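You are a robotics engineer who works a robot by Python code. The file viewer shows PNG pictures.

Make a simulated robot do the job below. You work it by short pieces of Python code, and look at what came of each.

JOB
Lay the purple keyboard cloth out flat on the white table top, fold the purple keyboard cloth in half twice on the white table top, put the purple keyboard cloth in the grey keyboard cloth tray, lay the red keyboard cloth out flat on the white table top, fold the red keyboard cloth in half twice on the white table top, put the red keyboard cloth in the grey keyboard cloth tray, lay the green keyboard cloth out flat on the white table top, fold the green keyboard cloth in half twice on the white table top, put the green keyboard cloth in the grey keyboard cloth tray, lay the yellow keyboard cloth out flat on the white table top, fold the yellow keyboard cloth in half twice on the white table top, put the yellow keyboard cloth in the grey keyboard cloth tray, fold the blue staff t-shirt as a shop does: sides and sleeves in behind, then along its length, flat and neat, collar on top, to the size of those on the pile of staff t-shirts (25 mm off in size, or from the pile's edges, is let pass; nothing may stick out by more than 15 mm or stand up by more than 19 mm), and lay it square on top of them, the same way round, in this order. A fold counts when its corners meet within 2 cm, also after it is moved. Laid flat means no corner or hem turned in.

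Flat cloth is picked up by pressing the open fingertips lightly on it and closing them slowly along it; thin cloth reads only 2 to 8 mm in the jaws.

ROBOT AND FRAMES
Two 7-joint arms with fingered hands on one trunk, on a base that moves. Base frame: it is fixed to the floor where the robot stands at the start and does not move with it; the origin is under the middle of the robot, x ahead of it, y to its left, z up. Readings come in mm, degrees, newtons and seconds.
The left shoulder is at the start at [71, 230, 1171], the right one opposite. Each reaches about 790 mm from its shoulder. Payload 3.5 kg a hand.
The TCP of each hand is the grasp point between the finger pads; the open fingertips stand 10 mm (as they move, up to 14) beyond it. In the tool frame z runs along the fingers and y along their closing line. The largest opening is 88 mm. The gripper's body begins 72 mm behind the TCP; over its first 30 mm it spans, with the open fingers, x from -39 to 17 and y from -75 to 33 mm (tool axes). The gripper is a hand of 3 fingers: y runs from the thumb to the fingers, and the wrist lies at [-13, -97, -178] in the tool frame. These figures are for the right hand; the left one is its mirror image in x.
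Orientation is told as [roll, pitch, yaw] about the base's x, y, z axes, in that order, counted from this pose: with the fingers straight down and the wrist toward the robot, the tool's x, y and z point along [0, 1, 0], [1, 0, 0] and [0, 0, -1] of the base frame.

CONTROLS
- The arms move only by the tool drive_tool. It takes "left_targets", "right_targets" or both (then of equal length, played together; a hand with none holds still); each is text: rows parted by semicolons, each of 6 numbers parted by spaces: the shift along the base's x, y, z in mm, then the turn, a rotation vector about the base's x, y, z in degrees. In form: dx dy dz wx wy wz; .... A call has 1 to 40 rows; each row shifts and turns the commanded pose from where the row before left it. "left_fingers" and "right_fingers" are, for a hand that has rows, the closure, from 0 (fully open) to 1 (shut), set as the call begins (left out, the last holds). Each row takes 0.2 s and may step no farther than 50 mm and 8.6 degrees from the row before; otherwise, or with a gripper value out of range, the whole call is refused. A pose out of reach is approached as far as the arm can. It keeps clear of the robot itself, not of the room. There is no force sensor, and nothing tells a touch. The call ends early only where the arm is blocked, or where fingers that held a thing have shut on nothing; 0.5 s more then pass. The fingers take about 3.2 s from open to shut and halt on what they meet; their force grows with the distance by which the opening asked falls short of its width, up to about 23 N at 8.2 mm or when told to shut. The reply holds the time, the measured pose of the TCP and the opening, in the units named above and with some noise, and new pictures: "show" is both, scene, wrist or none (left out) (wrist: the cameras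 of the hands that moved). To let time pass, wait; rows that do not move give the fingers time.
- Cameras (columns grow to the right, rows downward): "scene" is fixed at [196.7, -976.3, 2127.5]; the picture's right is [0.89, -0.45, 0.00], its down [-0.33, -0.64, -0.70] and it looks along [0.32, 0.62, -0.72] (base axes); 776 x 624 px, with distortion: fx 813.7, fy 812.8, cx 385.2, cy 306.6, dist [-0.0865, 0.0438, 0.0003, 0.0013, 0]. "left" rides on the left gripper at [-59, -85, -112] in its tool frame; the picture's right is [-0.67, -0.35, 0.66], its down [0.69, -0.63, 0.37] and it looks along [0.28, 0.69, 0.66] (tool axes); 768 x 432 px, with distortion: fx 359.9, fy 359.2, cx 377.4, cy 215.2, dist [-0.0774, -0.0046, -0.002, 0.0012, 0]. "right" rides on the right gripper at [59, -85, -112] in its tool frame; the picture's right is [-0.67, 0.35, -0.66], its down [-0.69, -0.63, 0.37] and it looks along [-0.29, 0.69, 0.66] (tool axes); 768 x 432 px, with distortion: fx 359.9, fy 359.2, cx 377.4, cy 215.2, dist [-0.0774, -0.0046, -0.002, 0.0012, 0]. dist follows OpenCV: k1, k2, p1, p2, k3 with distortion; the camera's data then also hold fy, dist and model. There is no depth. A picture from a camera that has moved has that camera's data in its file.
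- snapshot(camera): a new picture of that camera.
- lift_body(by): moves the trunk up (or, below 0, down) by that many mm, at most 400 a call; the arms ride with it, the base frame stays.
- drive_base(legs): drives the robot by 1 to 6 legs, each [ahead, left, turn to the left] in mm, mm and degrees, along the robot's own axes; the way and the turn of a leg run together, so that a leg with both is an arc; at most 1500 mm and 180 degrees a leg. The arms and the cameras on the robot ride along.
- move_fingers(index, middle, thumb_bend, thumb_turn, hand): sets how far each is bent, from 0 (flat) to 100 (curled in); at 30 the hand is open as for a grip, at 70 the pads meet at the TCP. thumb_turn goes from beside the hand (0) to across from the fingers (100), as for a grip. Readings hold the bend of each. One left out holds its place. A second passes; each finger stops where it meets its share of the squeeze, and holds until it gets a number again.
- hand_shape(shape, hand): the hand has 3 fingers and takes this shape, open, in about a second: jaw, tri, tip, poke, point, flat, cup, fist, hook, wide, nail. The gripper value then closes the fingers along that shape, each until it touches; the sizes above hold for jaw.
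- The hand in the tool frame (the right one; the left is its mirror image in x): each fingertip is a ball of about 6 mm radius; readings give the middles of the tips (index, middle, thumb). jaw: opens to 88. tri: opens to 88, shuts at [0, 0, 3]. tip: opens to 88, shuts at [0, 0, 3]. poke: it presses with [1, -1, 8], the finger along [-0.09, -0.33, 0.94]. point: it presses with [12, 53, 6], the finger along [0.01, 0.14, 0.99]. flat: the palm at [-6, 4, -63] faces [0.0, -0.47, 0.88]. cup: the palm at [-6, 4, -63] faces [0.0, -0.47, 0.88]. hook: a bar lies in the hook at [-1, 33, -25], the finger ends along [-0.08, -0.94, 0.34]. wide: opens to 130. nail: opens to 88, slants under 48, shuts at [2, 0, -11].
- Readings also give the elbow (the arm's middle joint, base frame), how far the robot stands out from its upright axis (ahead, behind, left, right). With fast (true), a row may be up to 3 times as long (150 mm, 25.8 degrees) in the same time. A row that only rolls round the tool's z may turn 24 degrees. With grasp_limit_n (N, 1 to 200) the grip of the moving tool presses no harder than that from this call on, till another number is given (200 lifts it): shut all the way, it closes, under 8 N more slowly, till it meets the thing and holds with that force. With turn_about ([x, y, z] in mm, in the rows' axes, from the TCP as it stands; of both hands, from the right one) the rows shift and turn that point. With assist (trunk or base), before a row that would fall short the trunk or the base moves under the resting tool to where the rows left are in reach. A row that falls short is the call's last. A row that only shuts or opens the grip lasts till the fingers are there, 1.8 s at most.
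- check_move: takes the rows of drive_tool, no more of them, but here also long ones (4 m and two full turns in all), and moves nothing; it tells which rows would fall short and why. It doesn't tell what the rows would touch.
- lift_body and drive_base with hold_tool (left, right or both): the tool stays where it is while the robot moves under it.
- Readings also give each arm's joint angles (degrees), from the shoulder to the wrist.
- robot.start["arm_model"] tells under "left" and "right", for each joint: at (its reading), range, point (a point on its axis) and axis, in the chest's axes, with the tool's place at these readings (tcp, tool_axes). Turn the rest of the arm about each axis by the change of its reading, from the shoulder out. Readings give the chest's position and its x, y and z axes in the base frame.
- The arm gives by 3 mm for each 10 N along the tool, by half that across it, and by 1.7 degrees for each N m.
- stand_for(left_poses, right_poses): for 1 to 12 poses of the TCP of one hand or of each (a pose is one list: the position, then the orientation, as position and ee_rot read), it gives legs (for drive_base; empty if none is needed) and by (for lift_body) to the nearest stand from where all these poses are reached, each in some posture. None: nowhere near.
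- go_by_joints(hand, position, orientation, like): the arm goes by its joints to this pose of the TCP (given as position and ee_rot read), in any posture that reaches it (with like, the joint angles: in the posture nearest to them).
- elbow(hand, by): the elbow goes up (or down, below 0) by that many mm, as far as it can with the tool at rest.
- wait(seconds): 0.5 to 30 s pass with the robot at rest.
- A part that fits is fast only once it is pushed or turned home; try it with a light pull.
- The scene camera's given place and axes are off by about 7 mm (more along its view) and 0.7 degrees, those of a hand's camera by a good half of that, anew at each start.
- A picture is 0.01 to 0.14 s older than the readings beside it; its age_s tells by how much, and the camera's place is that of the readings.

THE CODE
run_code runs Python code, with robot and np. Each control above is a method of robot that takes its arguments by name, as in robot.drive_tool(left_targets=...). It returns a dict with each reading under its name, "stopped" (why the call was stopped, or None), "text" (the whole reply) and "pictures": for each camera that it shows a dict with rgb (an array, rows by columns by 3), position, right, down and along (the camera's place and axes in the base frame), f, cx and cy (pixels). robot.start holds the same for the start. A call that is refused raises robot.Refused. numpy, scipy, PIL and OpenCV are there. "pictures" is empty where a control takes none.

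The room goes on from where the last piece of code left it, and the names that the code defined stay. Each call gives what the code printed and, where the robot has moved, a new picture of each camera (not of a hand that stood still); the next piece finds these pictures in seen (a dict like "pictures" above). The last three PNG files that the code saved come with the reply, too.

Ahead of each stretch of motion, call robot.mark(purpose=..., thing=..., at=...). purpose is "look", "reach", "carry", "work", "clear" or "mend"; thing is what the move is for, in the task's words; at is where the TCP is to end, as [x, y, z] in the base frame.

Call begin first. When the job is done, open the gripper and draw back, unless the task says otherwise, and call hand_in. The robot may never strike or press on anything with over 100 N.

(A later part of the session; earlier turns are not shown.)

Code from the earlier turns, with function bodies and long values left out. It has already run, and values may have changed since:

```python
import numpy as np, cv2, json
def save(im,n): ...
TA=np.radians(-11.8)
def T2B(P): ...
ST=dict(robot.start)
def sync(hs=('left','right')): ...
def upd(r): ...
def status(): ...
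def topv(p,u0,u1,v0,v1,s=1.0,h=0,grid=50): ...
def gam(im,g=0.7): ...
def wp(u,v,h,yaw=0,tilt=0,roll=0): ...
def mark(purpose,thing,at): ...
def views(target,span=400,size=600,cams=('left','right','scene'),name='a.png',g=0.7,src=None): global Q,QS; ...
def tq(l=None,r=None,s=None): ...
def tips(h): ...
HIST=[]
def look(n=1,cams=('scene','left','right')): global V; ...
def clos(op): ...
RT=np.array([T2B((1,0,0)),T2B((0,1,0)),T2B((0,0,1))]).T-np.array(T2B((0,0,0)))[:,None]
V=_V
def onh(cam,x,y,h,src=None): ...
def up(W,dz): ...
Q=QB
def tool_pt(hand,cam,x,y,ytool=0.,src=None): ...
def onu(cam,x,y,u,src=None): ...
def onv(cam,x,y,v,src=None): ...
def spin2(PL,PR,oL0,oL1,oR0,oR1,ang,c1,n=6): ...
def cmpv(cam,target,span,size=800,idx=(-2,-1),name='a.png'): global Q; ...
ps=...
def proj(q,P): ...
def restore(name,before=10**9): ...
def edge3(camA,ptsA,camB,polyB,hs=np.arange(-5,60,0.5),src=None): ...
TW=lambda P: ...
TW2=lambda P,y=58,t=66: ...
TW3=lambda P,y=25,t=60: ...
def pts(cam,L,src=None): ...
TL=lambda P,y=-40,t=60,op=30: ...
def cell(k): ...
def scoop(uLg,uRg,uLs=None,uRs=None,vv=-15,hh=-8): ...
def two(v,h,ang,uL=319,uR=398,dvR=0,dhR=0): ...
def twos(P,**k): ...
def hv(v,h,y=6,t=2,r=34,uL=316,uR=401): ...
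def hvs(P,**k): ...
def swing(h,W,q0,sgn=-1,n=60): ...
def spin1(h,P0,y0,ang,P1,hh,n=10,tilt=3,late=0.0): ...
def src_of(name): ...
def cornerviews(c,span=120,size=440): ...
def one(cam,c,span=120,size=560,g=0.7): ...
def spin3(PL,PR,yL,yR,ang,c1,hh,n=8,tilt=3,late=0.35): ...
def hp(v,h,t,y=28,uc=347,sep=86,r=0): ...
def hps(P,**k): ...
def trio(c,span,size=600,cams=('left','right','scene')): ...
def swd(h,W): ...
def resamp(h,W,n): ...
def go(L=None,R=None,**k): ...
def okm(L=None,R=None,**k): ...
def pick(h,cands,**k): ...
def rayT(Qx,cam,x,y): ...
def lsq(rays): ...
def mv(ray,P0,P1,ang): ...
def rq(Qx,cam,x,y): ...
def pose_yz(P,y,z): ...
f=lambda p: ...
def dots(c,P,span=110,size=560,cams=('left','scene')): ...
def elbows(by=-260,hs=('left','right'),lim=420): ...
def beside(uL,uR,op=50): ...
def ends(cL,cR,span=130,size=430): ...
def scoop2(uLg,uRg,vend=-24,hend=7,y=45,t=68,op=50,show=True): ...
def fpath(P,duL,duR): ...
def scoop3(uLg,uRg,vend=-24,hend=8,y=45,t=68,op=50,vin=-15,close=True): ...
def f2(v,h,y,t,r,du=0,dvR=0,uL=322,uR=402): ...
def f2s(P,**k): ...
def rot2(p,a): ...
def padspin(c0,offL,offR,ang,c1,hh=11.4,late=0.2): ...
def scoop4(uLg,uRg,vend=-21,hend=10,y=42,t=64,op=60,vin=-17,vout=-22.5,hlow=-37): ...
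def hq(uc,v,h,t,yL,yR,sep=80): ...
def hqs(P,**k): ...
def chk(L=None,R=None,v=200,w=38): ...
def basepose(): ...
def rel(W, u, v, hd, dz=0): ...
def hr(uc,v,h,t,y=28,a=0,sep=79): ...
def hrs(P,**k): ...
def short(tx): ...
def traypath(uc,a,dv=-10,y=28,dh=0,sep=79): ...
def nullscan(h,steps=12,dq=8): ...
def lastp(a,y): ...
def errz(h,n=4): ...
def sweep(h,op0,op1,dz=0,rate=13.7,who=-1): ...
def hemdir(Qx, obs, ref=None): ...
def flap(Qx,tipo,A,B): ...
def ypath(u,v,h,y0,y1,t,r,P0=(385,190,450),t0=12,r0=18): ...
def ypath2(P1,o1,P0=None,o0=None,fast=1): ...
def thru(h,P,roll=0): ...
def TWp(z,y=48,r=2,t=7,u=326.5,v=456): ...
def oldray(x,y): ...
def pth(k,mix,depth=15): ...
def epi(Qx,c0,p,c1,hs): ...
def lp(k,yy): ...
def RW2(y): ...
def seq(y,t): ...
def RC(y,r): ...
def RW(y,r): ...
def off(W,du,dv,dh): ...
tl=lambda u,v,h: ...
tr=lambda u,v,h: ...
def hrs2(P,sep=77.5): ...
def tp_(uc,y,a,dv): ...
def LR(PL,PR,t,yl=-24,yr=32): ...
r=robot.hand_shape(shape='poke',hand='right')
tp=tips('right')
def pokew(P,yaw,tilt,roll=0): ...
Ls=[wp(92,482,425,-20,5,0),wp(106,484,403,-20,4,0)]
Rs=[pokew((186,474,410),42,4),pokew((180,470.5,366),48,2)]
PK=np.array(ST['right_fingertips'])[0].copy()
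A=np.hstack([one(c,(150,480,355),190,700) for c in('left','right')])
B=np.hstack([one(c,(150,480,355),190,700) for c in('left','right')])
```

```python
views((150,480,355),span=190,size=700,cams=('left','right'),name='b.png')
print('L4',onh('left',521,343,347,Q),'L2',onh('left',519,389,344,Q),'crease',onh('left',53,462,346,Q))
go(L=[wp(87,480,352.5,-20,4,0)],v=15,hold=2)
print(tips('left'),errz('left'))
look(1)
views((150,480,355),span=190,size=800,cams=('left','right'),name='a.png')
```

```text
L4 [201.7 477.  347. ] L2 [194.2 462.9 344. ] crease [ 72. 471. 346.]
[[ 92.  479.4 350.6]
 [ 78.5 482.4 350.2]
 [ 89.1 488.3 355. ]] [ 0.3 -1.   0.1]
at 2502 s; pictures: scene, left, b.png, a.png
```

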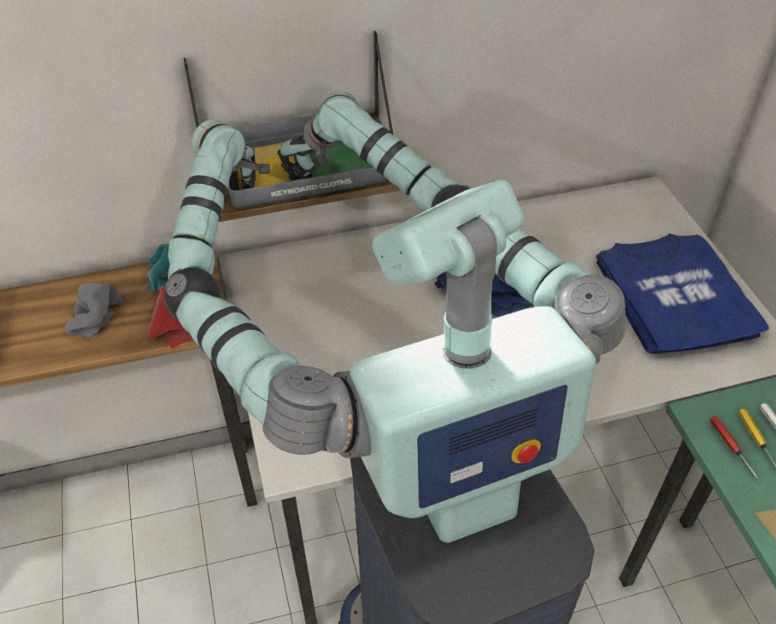

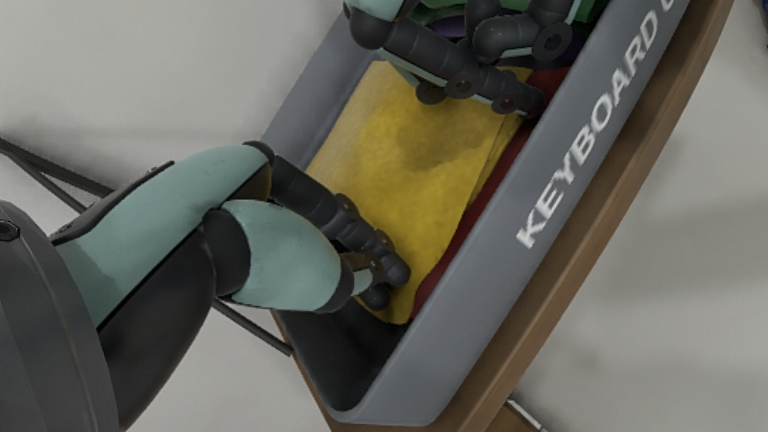

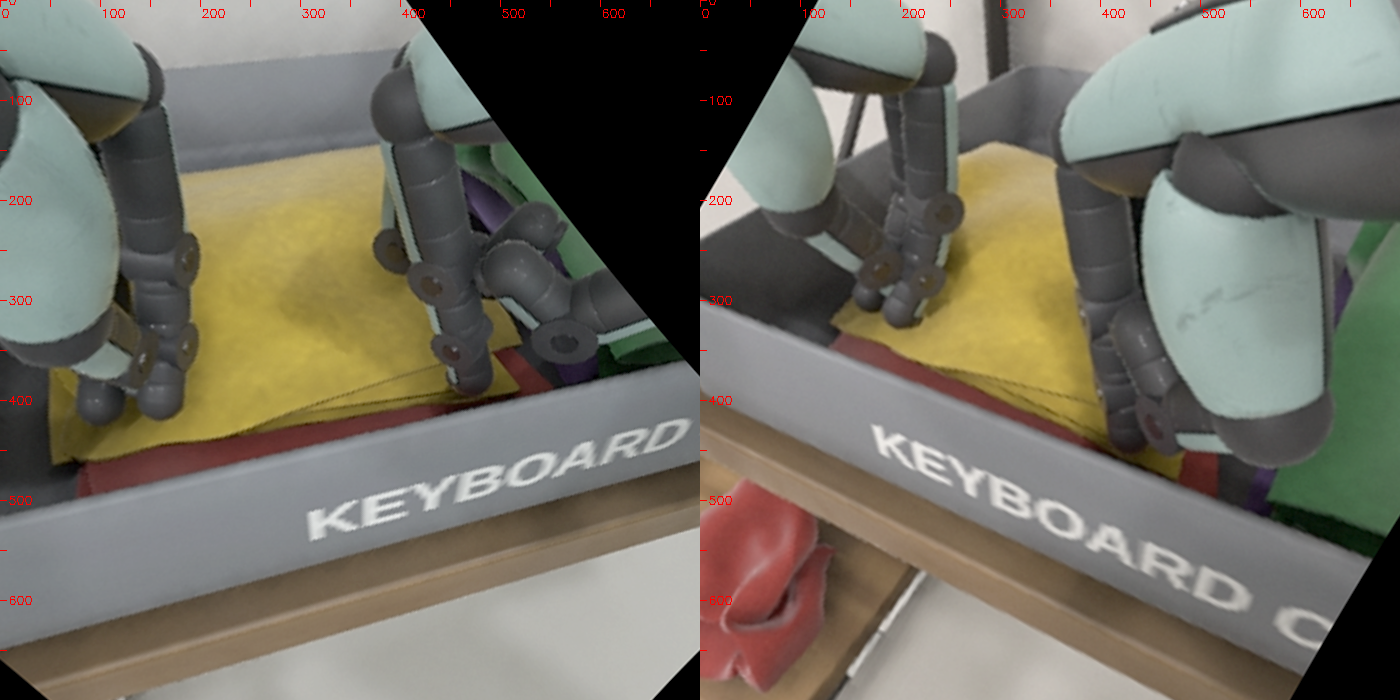

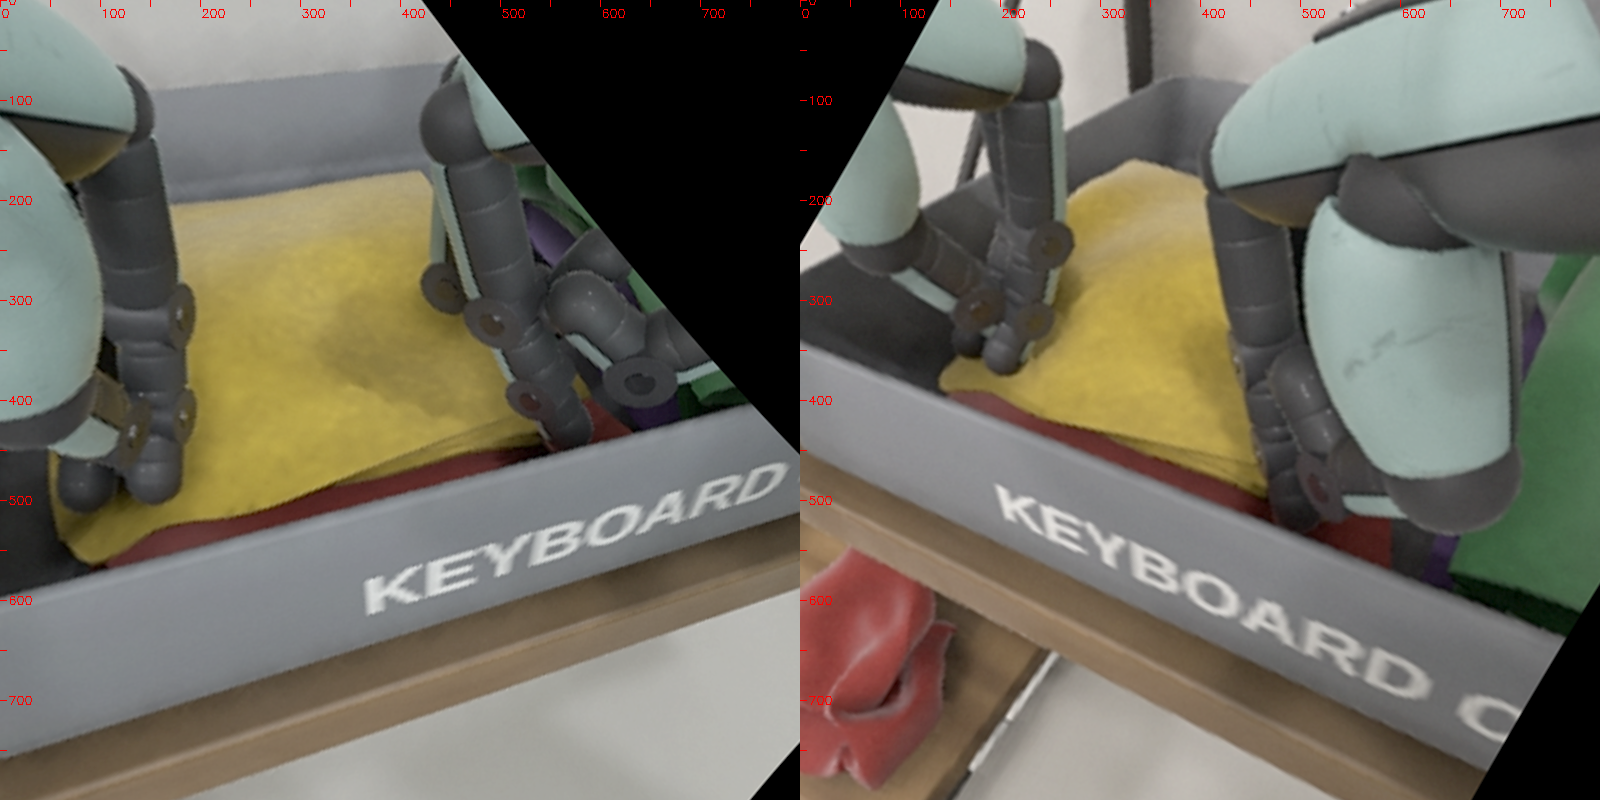

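```python
print(tips('right'),ST['right_fingertips'])
mark('clear','yellow keyboard cloth',(200,476,450))
Rn=pokew((180,470.5,347),48,2)
Ls=[wp(87,480,375,-20,4,0),wp(80,478,410,-20,5,0),wp(72,476,445,-20,6,0)]
Rs=[up(Rn,22),up(Rn,58),wp(200,476,445,30,8,0)]
go(L=Ls,R=Rs,lf=clos(34),v=60,w=30,hold=2)
look(2)
views((135,500,358),span=230,size=880,cams=('left','right'),name='a.png')
```

```text
[[179.2 471.2 348. ]
 [189.7 476.1 388.6]
 [180.3 466.7 383.9]] [[2.5, 0.5, 2.3], [-8.2, -2.6, -38.4], [5.1, -2.1, -33.7]]
12 rows: right hand would fall short: row 4, 6 (row 4: the arm is stretched; short by 8.0 mm and 0.0 degrees; another posture of the arm reaches the last pose; with assist the robot looks for a place from which the rows are in reach)
Traceback (most recent call last):
  File "code759", line 6, in <module>
    go(L=Ls,R=Rs,lf=clos(34),v=60,w=30,hold=2)
    ~~^^^^^^^^^^^^^^^^^^^^^^^^^^^^^^^^^^^^^^^^
  File "code559", line 15, in go
    return go_old(L=L,R=R,**k)
  File "code37", line 11, in go
    if not ok and not force: raise RuntimeError('not in reach')
                             ^^^^^^^^^^^^^^^^^^^^^^^^^^^^^^^^^^
RuntimeError: not in reach
at 2502 s; pictures: scene
```

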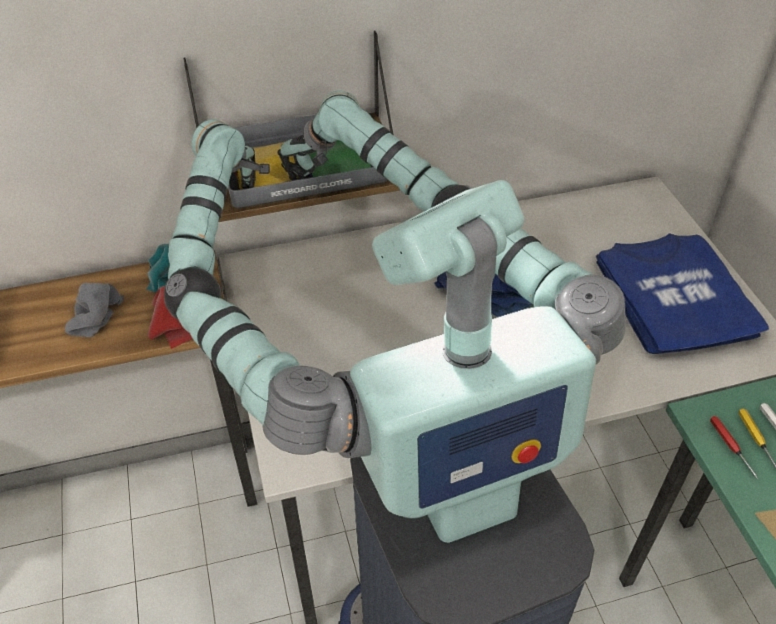

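```python
Rs=[pokew((180,470.5,368),47,5),pokew((187,472,405),41,8),wp(200,474,445,30,9,0)]
go(L=Ls,R=Rs,lf=clos(34),v=60,w=30,hold=2)
look(2)
views((135,500,358),span=230,size=880,cams=('left','right'),name='a.png')
```

```text
at 2507 s; pictures: scene, right, left, a.png
```

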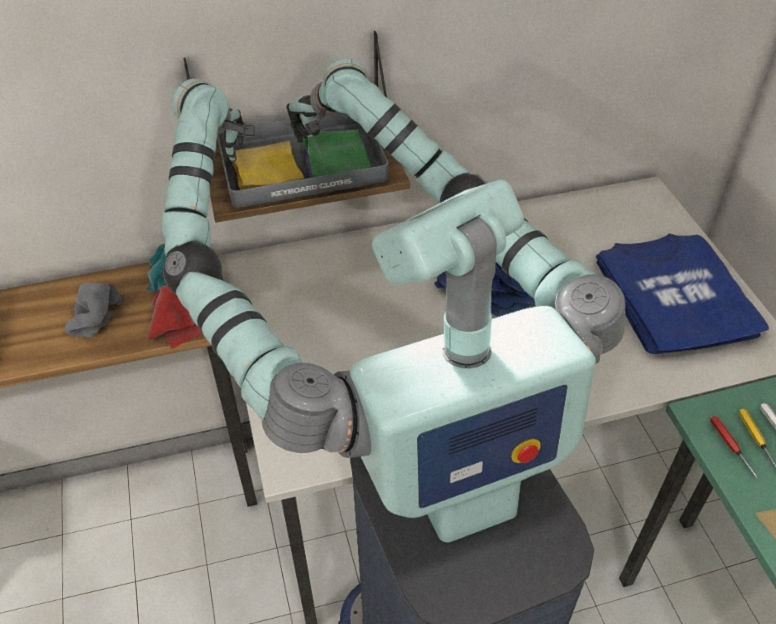

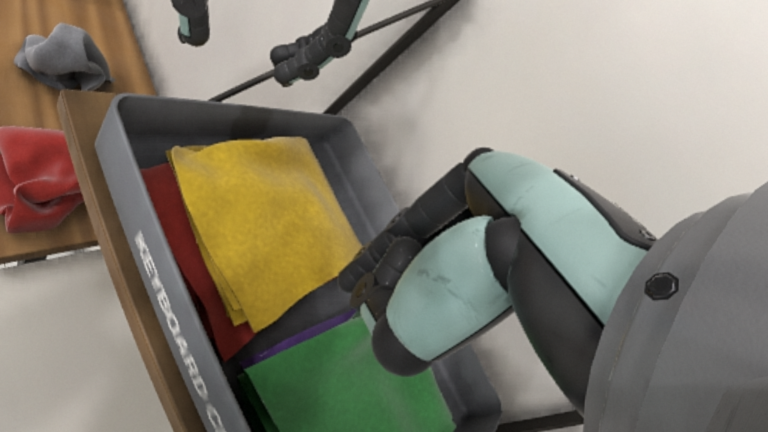

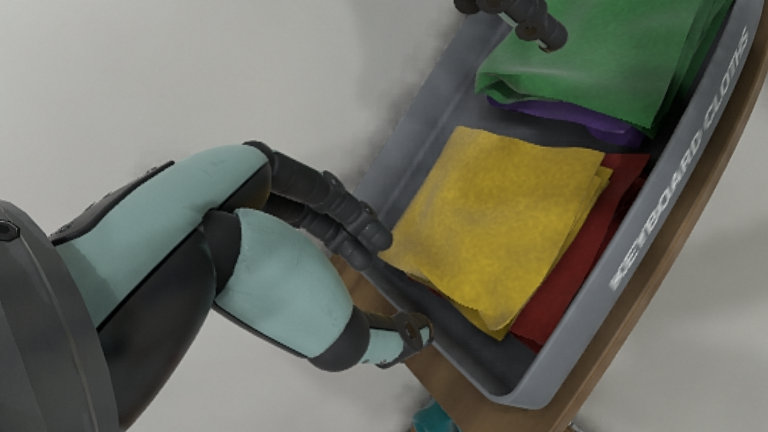

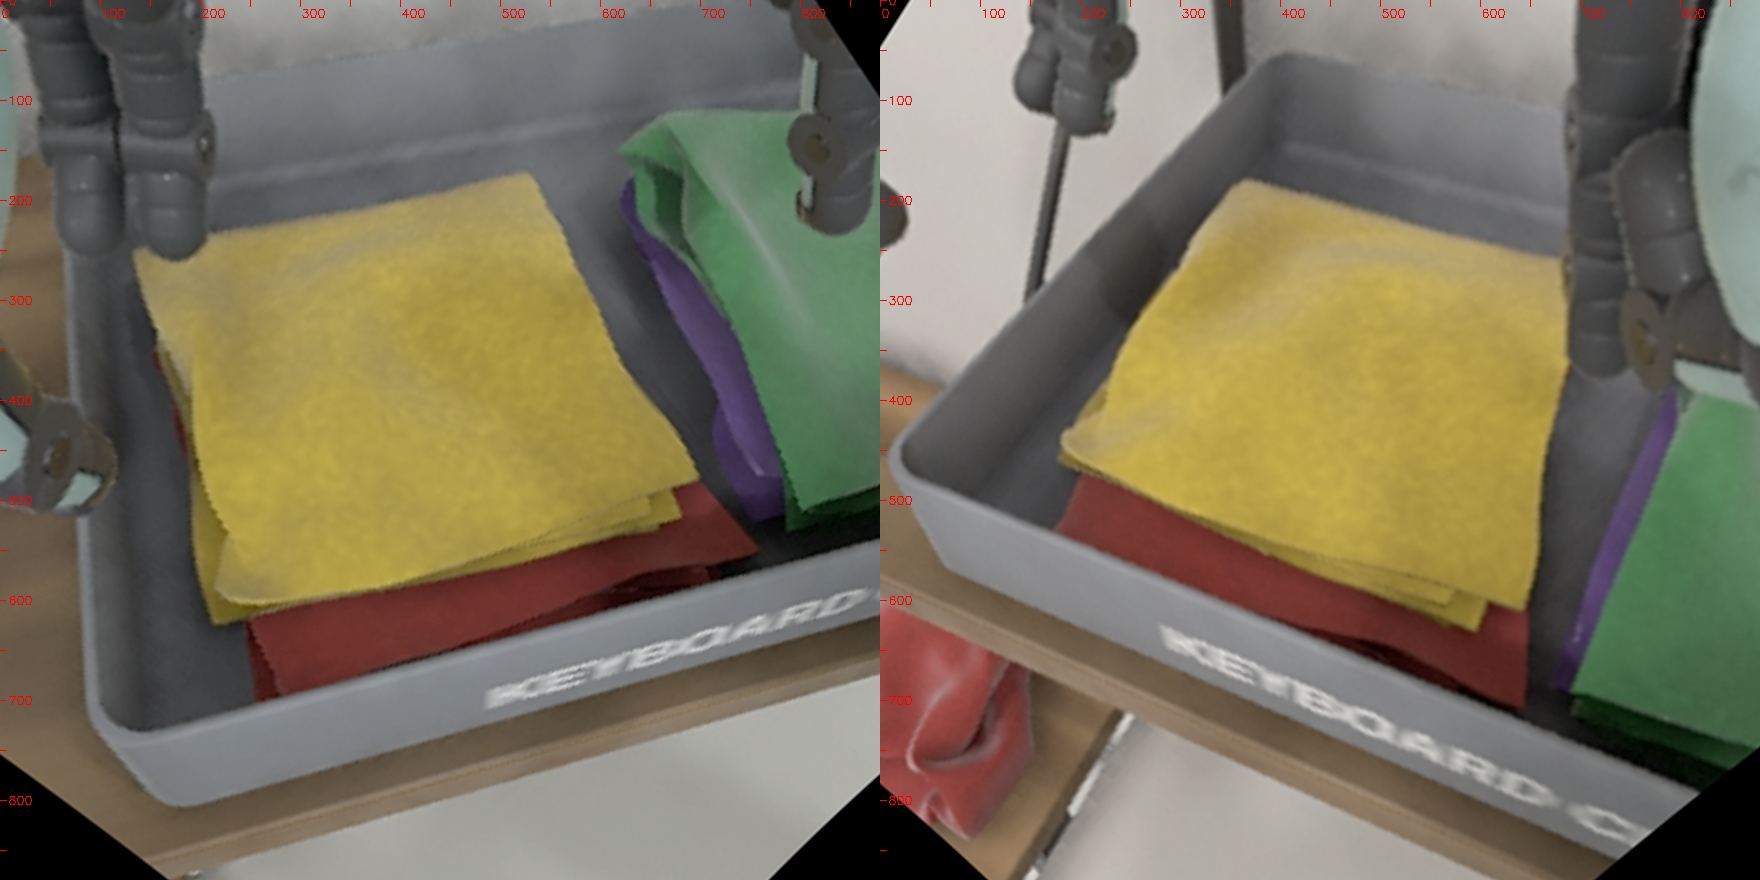

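```python
P_={'top':tq(l=(700,481),r=(645,610)),'2nd':tq(l=(648,514),r=(566,605)),'3rd':tq(l=(681,517),r=(596,631)),'4th':tq(l=(655,527),r=(578,623)),
'topcrease':tq(l=(218,595),r=(183,436)),'low_crease':tq(l=(215,624),r=(180,459)),'redR':tq(l=(758,553),r=(644,708))}
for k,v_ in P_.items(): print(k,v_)
views((185,465,348),span=80,size=800,cams=('left','right'),name='a.png',g=0.5)
S0_=robot.start['pictures']['scene']
save(np.hstack([gam(topv(S0_,400,1200,0,680,1.1,20),0.6),gam(topv(V['scene'],400,1200,0,680,1.1,20),0.6)]),'b.png')
print(src_of('topv'))
```

```text
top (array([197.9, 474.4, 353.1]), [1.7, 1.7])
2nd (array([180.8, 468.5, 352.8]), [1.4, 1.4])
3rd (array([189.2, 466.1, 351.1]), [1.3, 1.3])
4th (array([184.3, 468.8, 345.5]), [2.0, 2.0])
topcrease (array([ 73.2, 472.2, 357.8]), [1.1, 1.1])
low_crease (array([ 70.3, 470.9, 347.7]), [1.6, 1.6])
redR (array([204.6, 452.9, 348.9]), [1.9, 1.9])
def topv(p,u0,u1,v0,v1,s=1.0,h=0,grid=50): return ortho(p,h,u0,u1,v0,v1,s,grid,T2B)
at 2507 s; pictures: a.png, b.png
```

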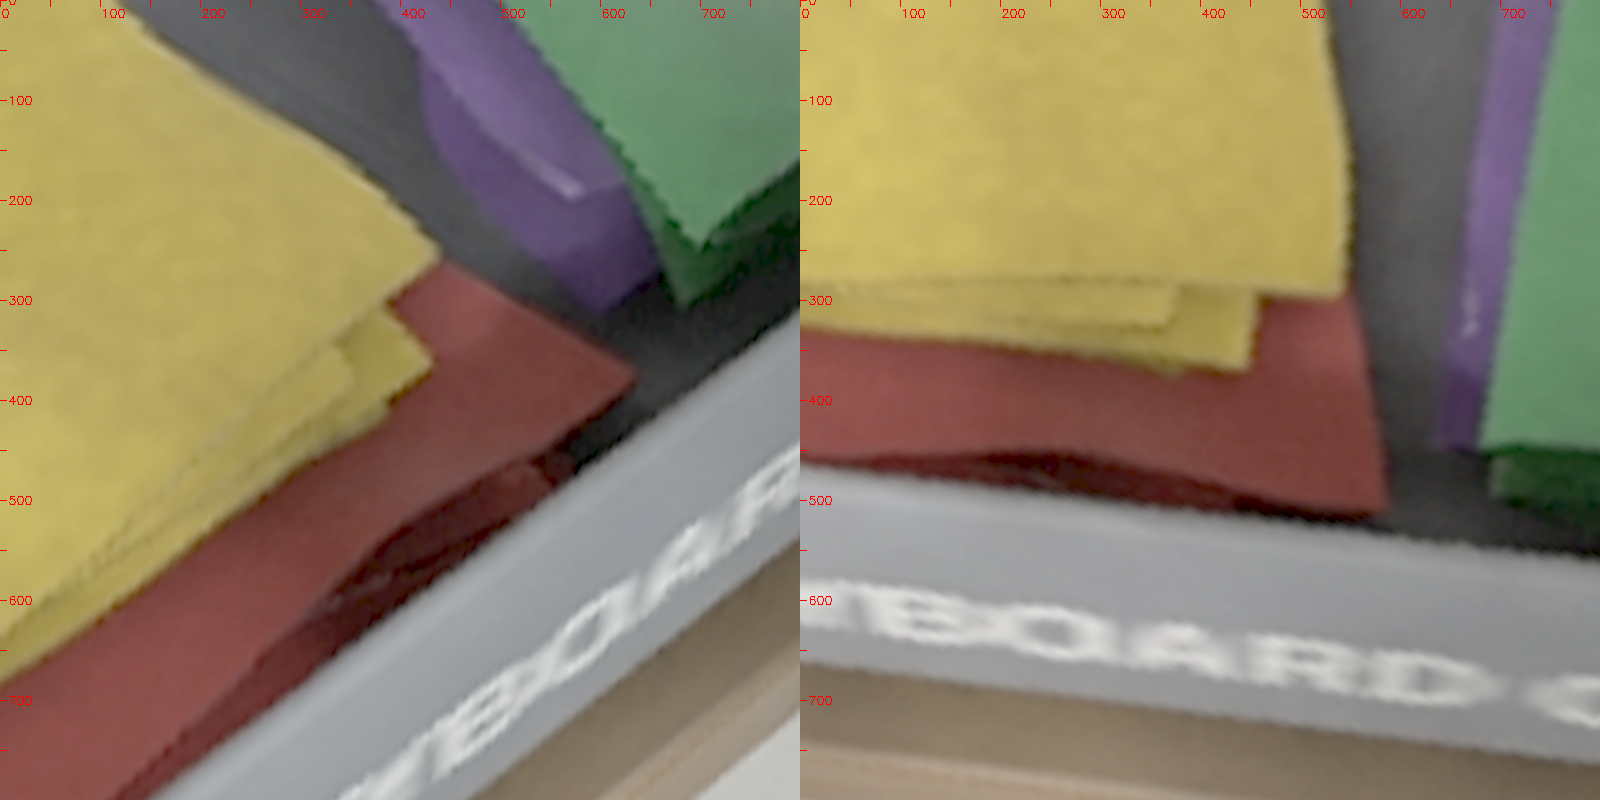

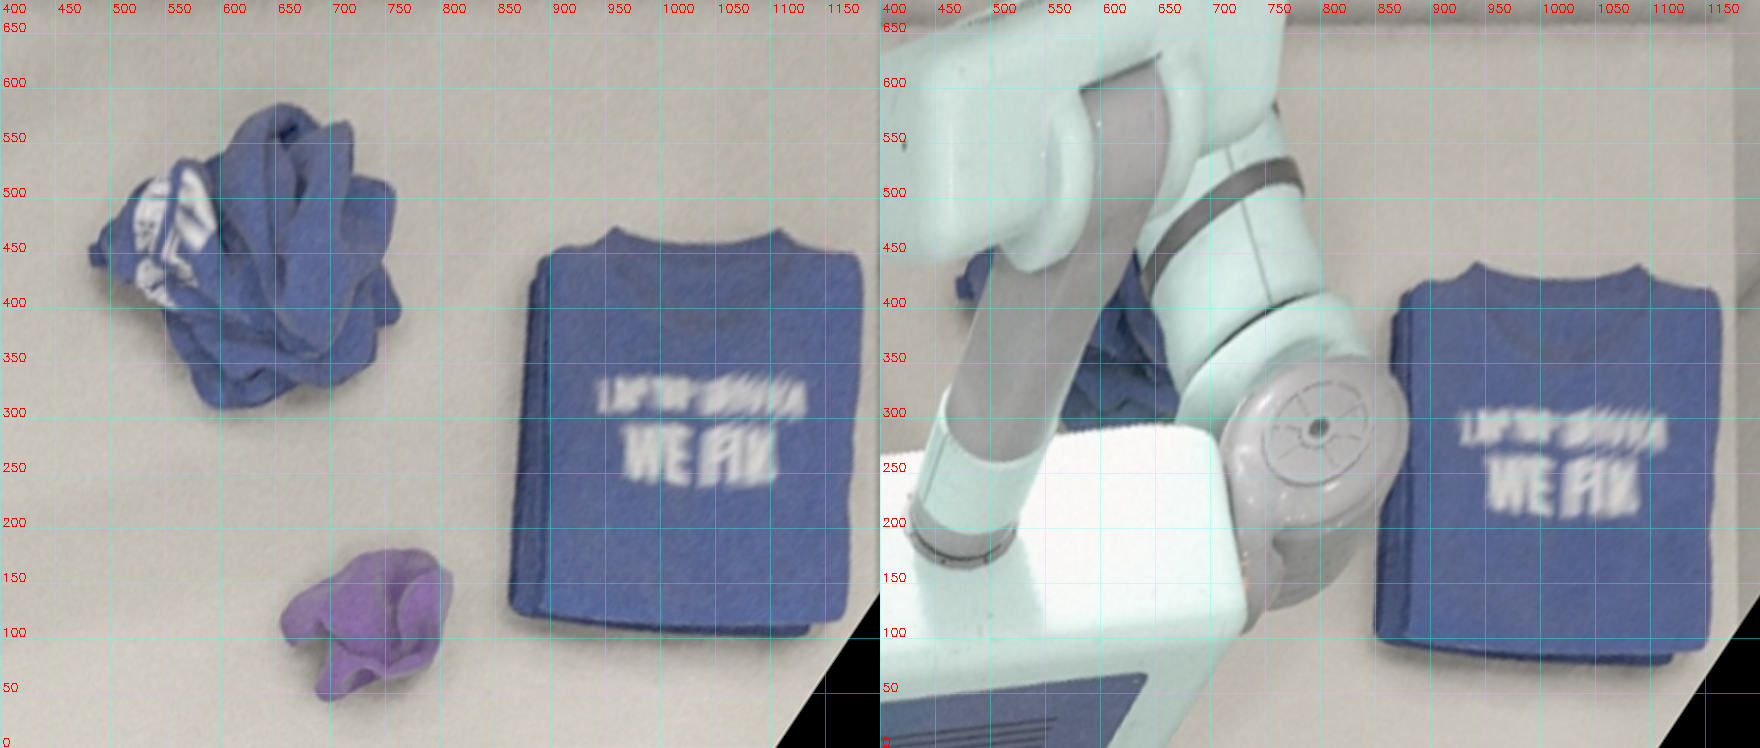

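```python
import types
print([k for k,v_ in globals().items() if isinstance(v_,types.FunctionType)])
for n in ['status','rel','pick','look','mark','byj','clos','grip','ori','chk','okm','elbows']:
    print(src_of(n))
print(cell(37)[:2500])
print(type(HIST),len(HIST)); print(list(ST.keys()))
print(ST['text'][:2500])
```

```text
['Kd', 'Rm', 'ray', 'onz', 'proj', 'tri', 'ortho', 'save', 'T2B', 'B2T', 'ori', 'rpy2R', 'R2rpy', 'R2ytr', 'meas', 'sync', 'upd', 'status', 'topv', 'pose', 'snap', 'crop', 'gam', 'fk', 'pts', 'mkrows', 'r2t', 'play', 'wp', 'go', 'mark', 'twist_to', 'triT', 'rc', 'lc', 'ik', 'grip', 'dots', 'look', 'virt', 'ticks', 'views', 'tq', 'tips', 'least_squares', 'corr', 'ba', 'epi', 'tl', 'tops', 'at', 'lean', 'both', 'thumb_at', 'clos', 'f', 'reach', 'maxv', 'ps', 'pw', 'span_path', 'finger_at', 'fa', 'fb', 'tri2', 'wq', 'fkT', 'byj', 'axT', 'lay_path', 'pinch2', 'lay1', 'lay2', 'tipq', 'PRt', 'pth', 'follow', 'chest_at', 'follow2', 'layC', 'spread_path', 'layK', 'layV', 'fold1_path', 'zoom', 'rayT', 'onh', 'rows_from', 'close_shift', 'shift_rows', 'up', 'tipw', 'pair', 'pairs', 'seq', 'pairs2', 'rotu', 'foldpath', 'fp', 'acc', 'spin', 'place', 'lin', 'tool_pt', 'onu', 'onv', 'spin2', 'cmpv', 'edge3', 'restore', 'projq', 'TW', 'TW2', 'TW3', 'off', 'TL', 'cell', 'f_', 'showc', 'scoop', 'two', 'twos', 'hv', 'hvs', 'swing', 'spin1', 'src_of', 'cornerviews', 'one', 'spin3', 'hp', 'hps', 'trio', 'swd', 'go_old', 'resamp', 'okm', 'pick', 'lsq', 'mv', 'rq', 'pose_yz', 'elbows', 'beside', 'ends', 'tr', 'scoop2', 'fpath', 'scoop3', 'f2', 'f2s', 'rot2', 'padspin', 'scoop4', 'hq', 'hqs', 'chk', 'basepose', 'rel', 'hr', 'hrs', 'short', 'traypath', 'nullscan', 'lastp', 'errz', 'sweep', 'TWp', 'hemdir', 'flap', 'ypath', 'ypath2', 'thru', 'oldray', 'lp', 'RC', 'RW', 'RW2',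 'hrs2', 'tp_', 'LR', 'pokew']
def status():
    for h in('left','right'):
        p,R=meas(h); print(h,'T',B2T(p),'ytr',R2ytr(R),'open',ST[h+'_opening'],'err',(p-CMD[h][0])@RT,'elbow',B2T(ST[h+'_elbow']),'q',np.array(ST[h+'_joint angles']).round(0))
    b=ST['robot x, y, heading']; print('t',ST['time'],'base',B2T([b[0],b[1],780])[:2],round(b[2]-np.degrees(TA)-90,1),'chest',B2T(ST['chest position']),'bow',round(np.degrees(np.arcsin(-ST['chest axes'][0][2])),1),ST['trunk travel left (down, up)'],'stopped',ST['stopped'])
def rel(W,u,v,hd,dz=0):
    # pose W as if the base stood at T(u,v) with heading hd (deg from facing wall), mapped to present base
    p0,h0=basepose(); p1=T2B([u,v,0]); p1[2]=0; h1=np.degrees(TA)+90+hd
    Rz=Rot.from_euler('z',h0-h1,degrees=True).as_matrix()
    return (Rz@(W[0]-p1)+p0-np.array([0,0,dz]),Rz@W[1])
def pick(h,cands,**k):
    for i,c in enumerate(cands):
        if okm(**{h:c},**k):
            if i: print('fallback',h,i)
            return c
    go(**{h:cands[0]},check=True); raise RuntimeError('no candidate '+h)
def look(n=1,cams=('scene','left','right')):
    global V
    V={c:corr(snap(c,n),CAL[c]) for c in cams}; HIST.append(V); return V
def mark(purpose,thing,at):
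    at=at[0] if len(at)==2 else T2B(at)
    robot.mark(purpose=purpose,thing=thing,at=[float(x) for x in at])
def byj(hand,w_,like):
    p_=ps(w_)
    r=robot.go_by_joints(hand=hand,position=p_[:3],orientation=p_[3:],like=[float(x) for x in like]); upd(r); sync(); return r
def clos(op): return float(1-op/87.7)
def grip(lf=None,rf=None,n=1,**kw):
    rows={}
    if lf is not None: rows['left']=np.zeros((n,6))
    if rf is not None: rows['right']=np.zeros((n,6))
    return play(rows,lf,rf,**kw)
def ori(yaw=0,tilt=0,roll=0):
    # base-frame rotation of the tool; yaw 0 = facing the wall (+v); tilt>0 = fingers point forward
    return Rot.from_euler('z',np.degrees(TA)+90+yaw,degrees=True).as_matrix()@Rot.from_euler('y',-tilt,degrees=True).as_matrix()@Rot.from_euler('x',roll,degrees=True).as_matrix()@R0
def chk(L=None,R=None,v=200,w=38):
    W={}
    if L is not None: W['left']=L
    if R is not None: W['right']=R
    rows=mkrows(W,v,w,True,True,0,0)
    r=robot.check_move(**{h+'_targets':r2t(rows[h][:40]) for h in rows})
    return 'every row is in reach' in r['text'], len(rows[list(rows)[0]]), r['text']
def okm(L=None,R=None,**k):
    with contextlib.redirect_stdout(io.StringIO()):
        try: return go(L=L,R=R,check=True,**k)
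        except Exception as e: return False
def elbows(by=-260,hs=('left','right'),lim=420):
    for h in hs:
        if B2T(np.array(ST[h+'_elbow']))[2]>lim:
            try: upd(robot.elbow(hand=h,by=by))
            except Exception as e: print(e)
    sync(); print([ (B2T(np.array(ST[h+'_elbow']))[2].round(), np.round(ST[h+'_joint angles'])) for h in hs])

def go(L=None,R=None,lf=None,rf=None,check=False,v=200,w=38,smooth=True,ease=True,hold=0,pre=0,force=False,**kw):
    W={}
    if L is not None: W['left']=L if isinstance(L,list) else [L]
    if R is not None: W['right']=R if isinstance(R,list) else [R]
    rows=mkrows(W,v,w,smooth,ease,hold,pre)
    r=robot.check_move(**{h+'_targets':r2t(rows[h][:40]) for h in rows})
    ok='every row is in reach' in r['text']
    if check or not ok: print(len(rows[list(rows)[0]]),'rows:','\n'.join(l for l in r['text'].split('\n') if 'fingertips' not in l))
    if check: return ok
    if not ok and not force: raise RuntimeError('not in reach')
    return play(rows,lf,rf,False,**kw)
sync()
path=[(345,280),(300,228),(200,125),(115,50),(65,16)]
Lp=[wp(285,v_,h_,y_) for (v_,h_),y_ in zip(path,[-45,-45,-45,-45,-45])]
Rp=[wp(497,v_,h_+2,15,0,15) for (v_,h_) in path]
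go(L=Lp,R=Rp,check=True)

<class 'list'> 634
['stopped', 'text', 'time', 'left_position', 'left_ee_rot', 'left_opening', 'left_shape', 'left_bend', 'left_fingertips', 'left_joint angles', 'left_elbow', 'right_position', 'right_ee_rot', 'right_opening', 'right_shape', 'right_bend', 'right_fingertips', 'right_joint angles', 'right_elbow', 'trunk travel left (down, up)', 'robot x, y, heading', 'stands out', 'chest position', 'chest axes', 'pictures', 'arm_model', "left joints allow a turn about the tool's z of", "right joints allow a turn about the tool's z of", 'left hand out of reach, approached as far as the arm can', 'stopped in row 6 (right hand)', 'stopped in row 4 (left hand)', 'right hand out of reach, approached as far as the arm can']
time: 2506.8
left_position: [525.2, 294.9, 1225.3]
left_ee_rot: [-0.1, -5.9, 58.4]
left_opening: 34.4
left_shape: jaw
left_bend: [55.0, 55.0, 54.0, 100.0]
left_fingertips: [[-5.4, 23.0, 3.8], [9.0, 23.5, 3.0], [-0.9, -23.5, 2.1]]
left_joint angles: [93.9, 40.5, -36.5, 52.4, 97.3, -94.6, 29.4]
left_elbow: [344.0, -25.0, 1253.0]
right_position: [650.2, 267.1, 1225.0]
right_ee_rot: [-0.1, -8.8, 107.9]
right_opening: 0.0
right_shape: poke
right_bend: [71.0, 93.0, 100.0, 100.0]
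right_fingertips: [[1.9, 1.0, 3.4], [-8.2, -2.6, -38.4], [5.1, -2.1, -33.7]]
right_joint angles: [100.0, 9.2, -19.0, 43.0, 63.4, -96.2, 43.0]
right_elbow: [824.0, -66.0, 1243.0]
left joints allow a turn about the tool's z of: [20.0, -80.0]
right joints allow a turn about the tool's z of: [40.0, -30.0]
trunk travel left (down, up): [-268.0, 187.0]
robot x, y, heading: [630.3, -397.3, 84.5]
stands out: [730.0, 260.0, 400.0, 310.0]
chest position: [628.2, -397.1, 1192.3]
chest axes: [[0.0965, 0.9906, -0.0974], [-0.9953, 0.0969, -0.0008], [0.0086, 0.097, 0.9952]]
at 2507 s; pictures: none, as the robot has not moved
```

```python
for n in ['chest_at','ps','basepose','ik','fk','fkT','mkrows','spread_path','lay2']:
    print(src_of(n))
def sf(L=None,R=None):
    k={}
    if L: k['left_poses']=[ps(w_) for w_ in L]
    if R: k['right_poses']=[ps(w_) for w_ in R]
    r=robot.stand_for(**k)
    return None if r is None else {a:b for a,b in r.items() if a in('legs','by','text')}
print(sf([wp(200,600,10,0,30)],[wp(450,600,10,0,30)]))
print(sf([wp(200,500,10,0,10)],[wp(450,500,10,0,10)]))
print(sf([wp(880,100,55,-30,30),wp(880,430,390,-30,50)],[wp(1110,100,55,-10,30),wp(1110,430,390,-10,50)]))
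print(chk([wp(200,560,10,0,30)],None)[2])
```

```text
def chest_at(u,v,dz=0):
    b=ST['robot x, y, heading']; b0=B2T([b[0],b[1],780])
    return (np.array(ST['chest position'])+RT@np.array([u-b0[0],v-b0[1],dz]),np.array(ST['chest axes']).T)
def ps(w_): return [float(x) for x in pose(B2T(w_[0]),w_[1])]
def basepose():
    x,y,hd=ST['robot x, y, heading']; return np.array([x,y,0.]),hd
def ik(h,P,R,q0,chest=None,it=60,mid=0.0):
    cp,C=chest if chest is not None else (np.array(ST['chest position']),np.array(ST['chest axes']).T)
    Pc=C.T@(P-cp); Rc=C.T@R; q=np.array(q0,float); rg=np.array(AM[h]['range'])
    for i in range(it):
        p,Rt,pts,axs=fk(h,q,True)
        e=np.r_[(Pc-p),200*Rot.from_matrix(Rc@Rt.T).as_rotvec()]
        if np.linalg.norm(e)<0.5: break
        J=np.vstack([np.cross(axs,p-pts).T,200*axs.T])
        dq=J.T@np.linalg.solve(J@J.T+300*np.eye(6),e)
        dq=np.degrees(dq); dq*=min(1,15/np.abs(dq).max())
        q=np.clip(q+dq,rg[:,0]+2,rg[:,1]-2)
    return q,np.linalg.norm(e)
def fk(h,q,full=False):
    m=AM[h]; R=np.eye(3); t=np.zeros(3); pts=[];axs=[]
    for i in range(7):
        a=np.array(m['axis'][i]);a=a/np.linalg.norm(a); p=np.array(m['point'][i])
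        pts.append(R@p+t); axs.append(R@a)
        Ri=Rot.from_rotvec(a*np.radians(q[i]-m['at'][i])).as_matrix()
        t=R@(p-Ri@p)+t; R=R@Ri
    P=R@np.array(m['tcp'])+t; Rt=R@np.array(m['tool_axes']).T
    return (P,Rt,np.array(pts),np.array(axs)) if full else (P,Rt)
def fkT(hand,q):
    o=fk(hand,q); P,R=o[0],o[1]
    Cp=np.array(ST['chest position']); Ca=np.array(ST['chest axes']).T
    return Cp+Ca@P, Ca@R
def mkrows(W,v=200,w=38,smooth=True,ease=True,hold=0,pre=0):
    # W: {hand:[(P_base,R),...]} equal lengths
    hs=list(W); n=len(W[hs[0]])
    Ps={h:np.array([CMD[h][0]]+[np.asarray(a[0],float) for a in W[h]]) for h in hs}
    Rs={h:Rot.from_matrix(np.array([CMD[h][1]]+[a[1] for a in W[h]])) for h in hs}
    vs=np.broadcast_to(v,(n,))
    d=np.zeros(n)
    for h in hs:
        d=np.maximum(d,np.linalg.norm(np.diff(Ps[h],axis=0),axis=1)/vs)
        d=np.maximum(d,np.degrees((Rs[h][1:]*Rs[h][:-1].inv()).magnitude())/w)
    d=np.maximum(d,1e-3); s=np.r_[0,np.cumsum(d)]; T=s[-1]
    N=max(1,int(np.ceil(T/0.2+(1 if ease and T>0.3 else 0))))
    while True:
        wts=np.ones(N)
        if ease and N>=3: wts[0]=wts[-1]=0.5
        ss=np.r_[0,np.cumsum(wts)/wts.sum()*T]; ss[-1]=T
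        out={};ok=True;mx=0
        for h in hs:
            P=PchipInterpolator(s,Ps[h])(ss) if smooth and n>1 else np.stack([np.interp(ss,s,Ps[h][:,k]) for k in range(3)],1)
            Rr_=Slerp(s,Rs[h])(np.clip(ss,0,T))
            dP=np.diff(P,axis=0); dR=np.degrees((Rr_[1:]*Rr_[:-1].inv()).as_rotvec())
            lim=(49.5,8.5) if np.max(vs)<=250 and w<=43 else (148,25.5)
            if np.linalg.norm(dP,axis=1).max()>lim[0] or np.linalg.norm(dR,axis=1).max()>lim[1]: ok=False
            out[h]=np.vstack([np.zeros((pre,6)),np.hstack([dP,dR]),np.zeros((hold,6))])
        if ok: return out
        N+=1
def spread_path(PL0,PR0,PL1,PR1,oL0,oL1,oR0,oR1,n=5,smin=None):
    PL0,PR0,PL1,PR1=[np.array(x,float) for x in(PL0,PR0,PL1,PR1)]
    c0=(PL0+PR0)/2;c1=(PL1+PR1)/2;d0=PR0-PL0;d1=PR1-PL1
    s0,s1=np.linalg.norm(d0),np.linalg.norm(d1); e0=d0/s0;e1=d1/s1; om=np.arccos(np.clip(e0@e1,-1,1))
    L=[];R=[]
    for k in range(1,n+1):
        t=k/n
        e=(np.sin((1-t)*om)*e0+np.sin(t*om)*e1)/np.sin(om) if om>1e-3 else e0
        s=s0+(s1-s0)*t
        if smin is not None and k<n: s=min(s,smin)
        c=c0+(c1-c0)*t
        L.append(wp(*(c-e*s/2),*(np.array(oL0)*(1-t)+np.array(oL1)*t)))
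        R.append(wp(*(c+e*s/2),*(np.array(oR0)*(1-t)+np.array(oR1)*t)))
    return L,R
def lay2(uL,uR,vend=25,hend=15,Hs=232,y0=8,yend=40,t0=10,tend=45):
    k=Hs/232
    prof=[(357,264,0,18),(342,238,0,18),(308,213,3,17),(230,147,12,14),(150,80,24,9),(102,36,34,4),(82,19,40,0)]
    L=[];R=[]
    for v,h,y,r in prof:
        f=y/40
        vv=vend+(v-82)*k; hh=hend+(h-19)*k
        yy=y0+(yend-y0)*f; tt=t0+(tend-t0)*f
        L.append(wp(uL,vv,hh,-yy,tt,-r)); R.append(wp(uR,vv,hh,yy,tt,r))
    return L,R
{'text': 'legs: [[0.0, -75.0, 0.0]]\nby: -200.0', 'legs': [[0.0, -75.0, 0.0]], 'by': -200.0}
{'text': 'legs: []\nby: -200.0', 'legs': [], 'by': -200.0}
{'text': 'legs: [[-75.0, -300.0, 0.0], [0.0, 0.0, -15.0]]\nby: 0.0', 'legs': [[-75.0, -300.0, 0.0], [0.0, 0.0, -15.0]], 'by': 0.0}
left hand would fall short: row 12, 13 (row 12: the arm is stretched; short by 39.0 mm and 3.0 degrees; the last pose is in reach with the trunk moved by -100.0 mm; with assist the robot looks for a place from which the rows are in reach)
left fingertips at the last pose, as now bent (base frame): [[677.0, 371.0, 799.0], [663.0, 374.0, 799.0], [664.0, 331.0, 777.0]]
at 2507 s; pictures: scene
```

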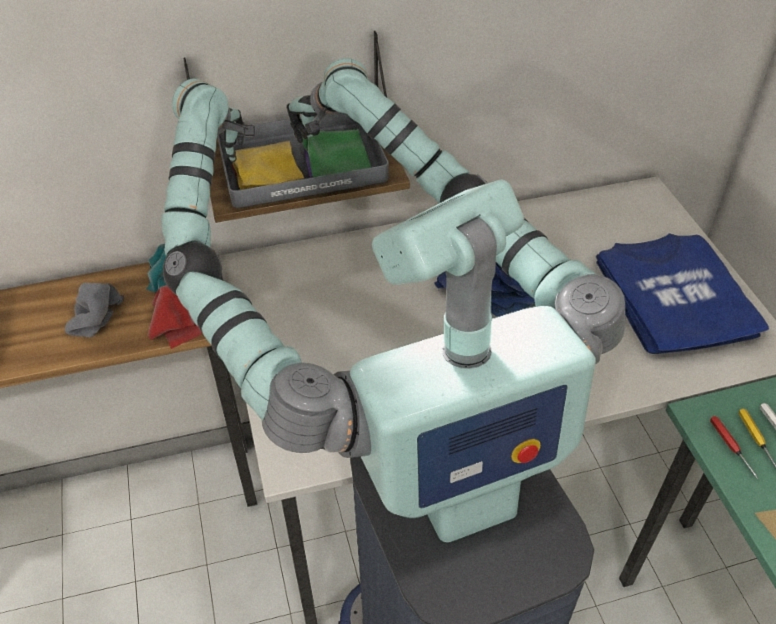

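```python
def drive_to(u,v,hd=0,**k):
    b=ST['robot x, y, heading']; p1=T2B([u,v,0]); d=p1[:2]-np.array(b[:2]); a=np.radians(b[2])
    ah=d@[np.cos(a),np.sin(a)]; le=d@[-np.sin(a),np.cos(a)]; tn=np.degrees(TA)+90+hd-b[2]
    legs=[[float(ah),float(le),0.0]] if np.hypot(ah,le)>3 else []
    if abs(tn)>1: legs.append([0.0,0.0,float(tn)])
    if k.pop('turn_first',False) and abs(tn)>1:
        a=np.radians(b[2]+tn); legs=[[0.0,0.0,float(tn)],[float(d@[np.cos(a),np.sin(a)]),float(d@[-np.sin(a),np.cos(a)]),0.0]]
    r=robot.drive_base(legs=legs,**k); upd(r); sync(); return r
def liftb(by,**k):
    r=robot.lift_body(by=float(by),**k); upd(r); sync(); return r
mark('clear','yellow keyboard cloth',(380,300,400))
r=robot.hand_shape(shape='jaw',hand='right'); upd(r); sync()
go(L=[wp(100,400,462,-18,8,0),wp(150,320,435,-14,5,0),wp(180,290,380,-8,0,0)],R=[wp(250,400,462,26,8,0),wp(350,320,435,22,5,0),wp(430,300,380,18,0,0)],lf=clos(44),rf=clos(44),v=170)
mark('reach','blue staff t-shirt',(740,340,250))
drive_to(590,-192,0,turn_first=True)
go(L=wp(490,345,250,-18,-5,0),R=wp(750,345,250,18,-5,0),v=170)
status()
look(2)
views((615,420,30),span=420,size=880,cams=('left','right'),name='a.png',g=0.5)
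```

```text
left T [487.6 344.8 249.3] ytr [-17.9  -4.9  -0.1] open 42.5 err [-2.4 -0.2 -0.7] elbow [205.4 126.7 387. ] q [ 75.  48. -55. 102.  89. -95.  77.]
right T [747.9 345.1 249.7] ytr [18.2 -5.3 -0.1] open 43.6 err [-2.1  0.1 -0.3] elbow [931.7  97.6 260. ] q [  52.   31.  -16.  103.   86. -129.   68.]
t 2515.9 base [ 585.4 -194.9] 0.1 chest [ 586.5 -191.6  412.3] bow 5.5 [-268.0, 187.0] stopped None
at 2516 s; pictures: scene, right, left, a.png
```

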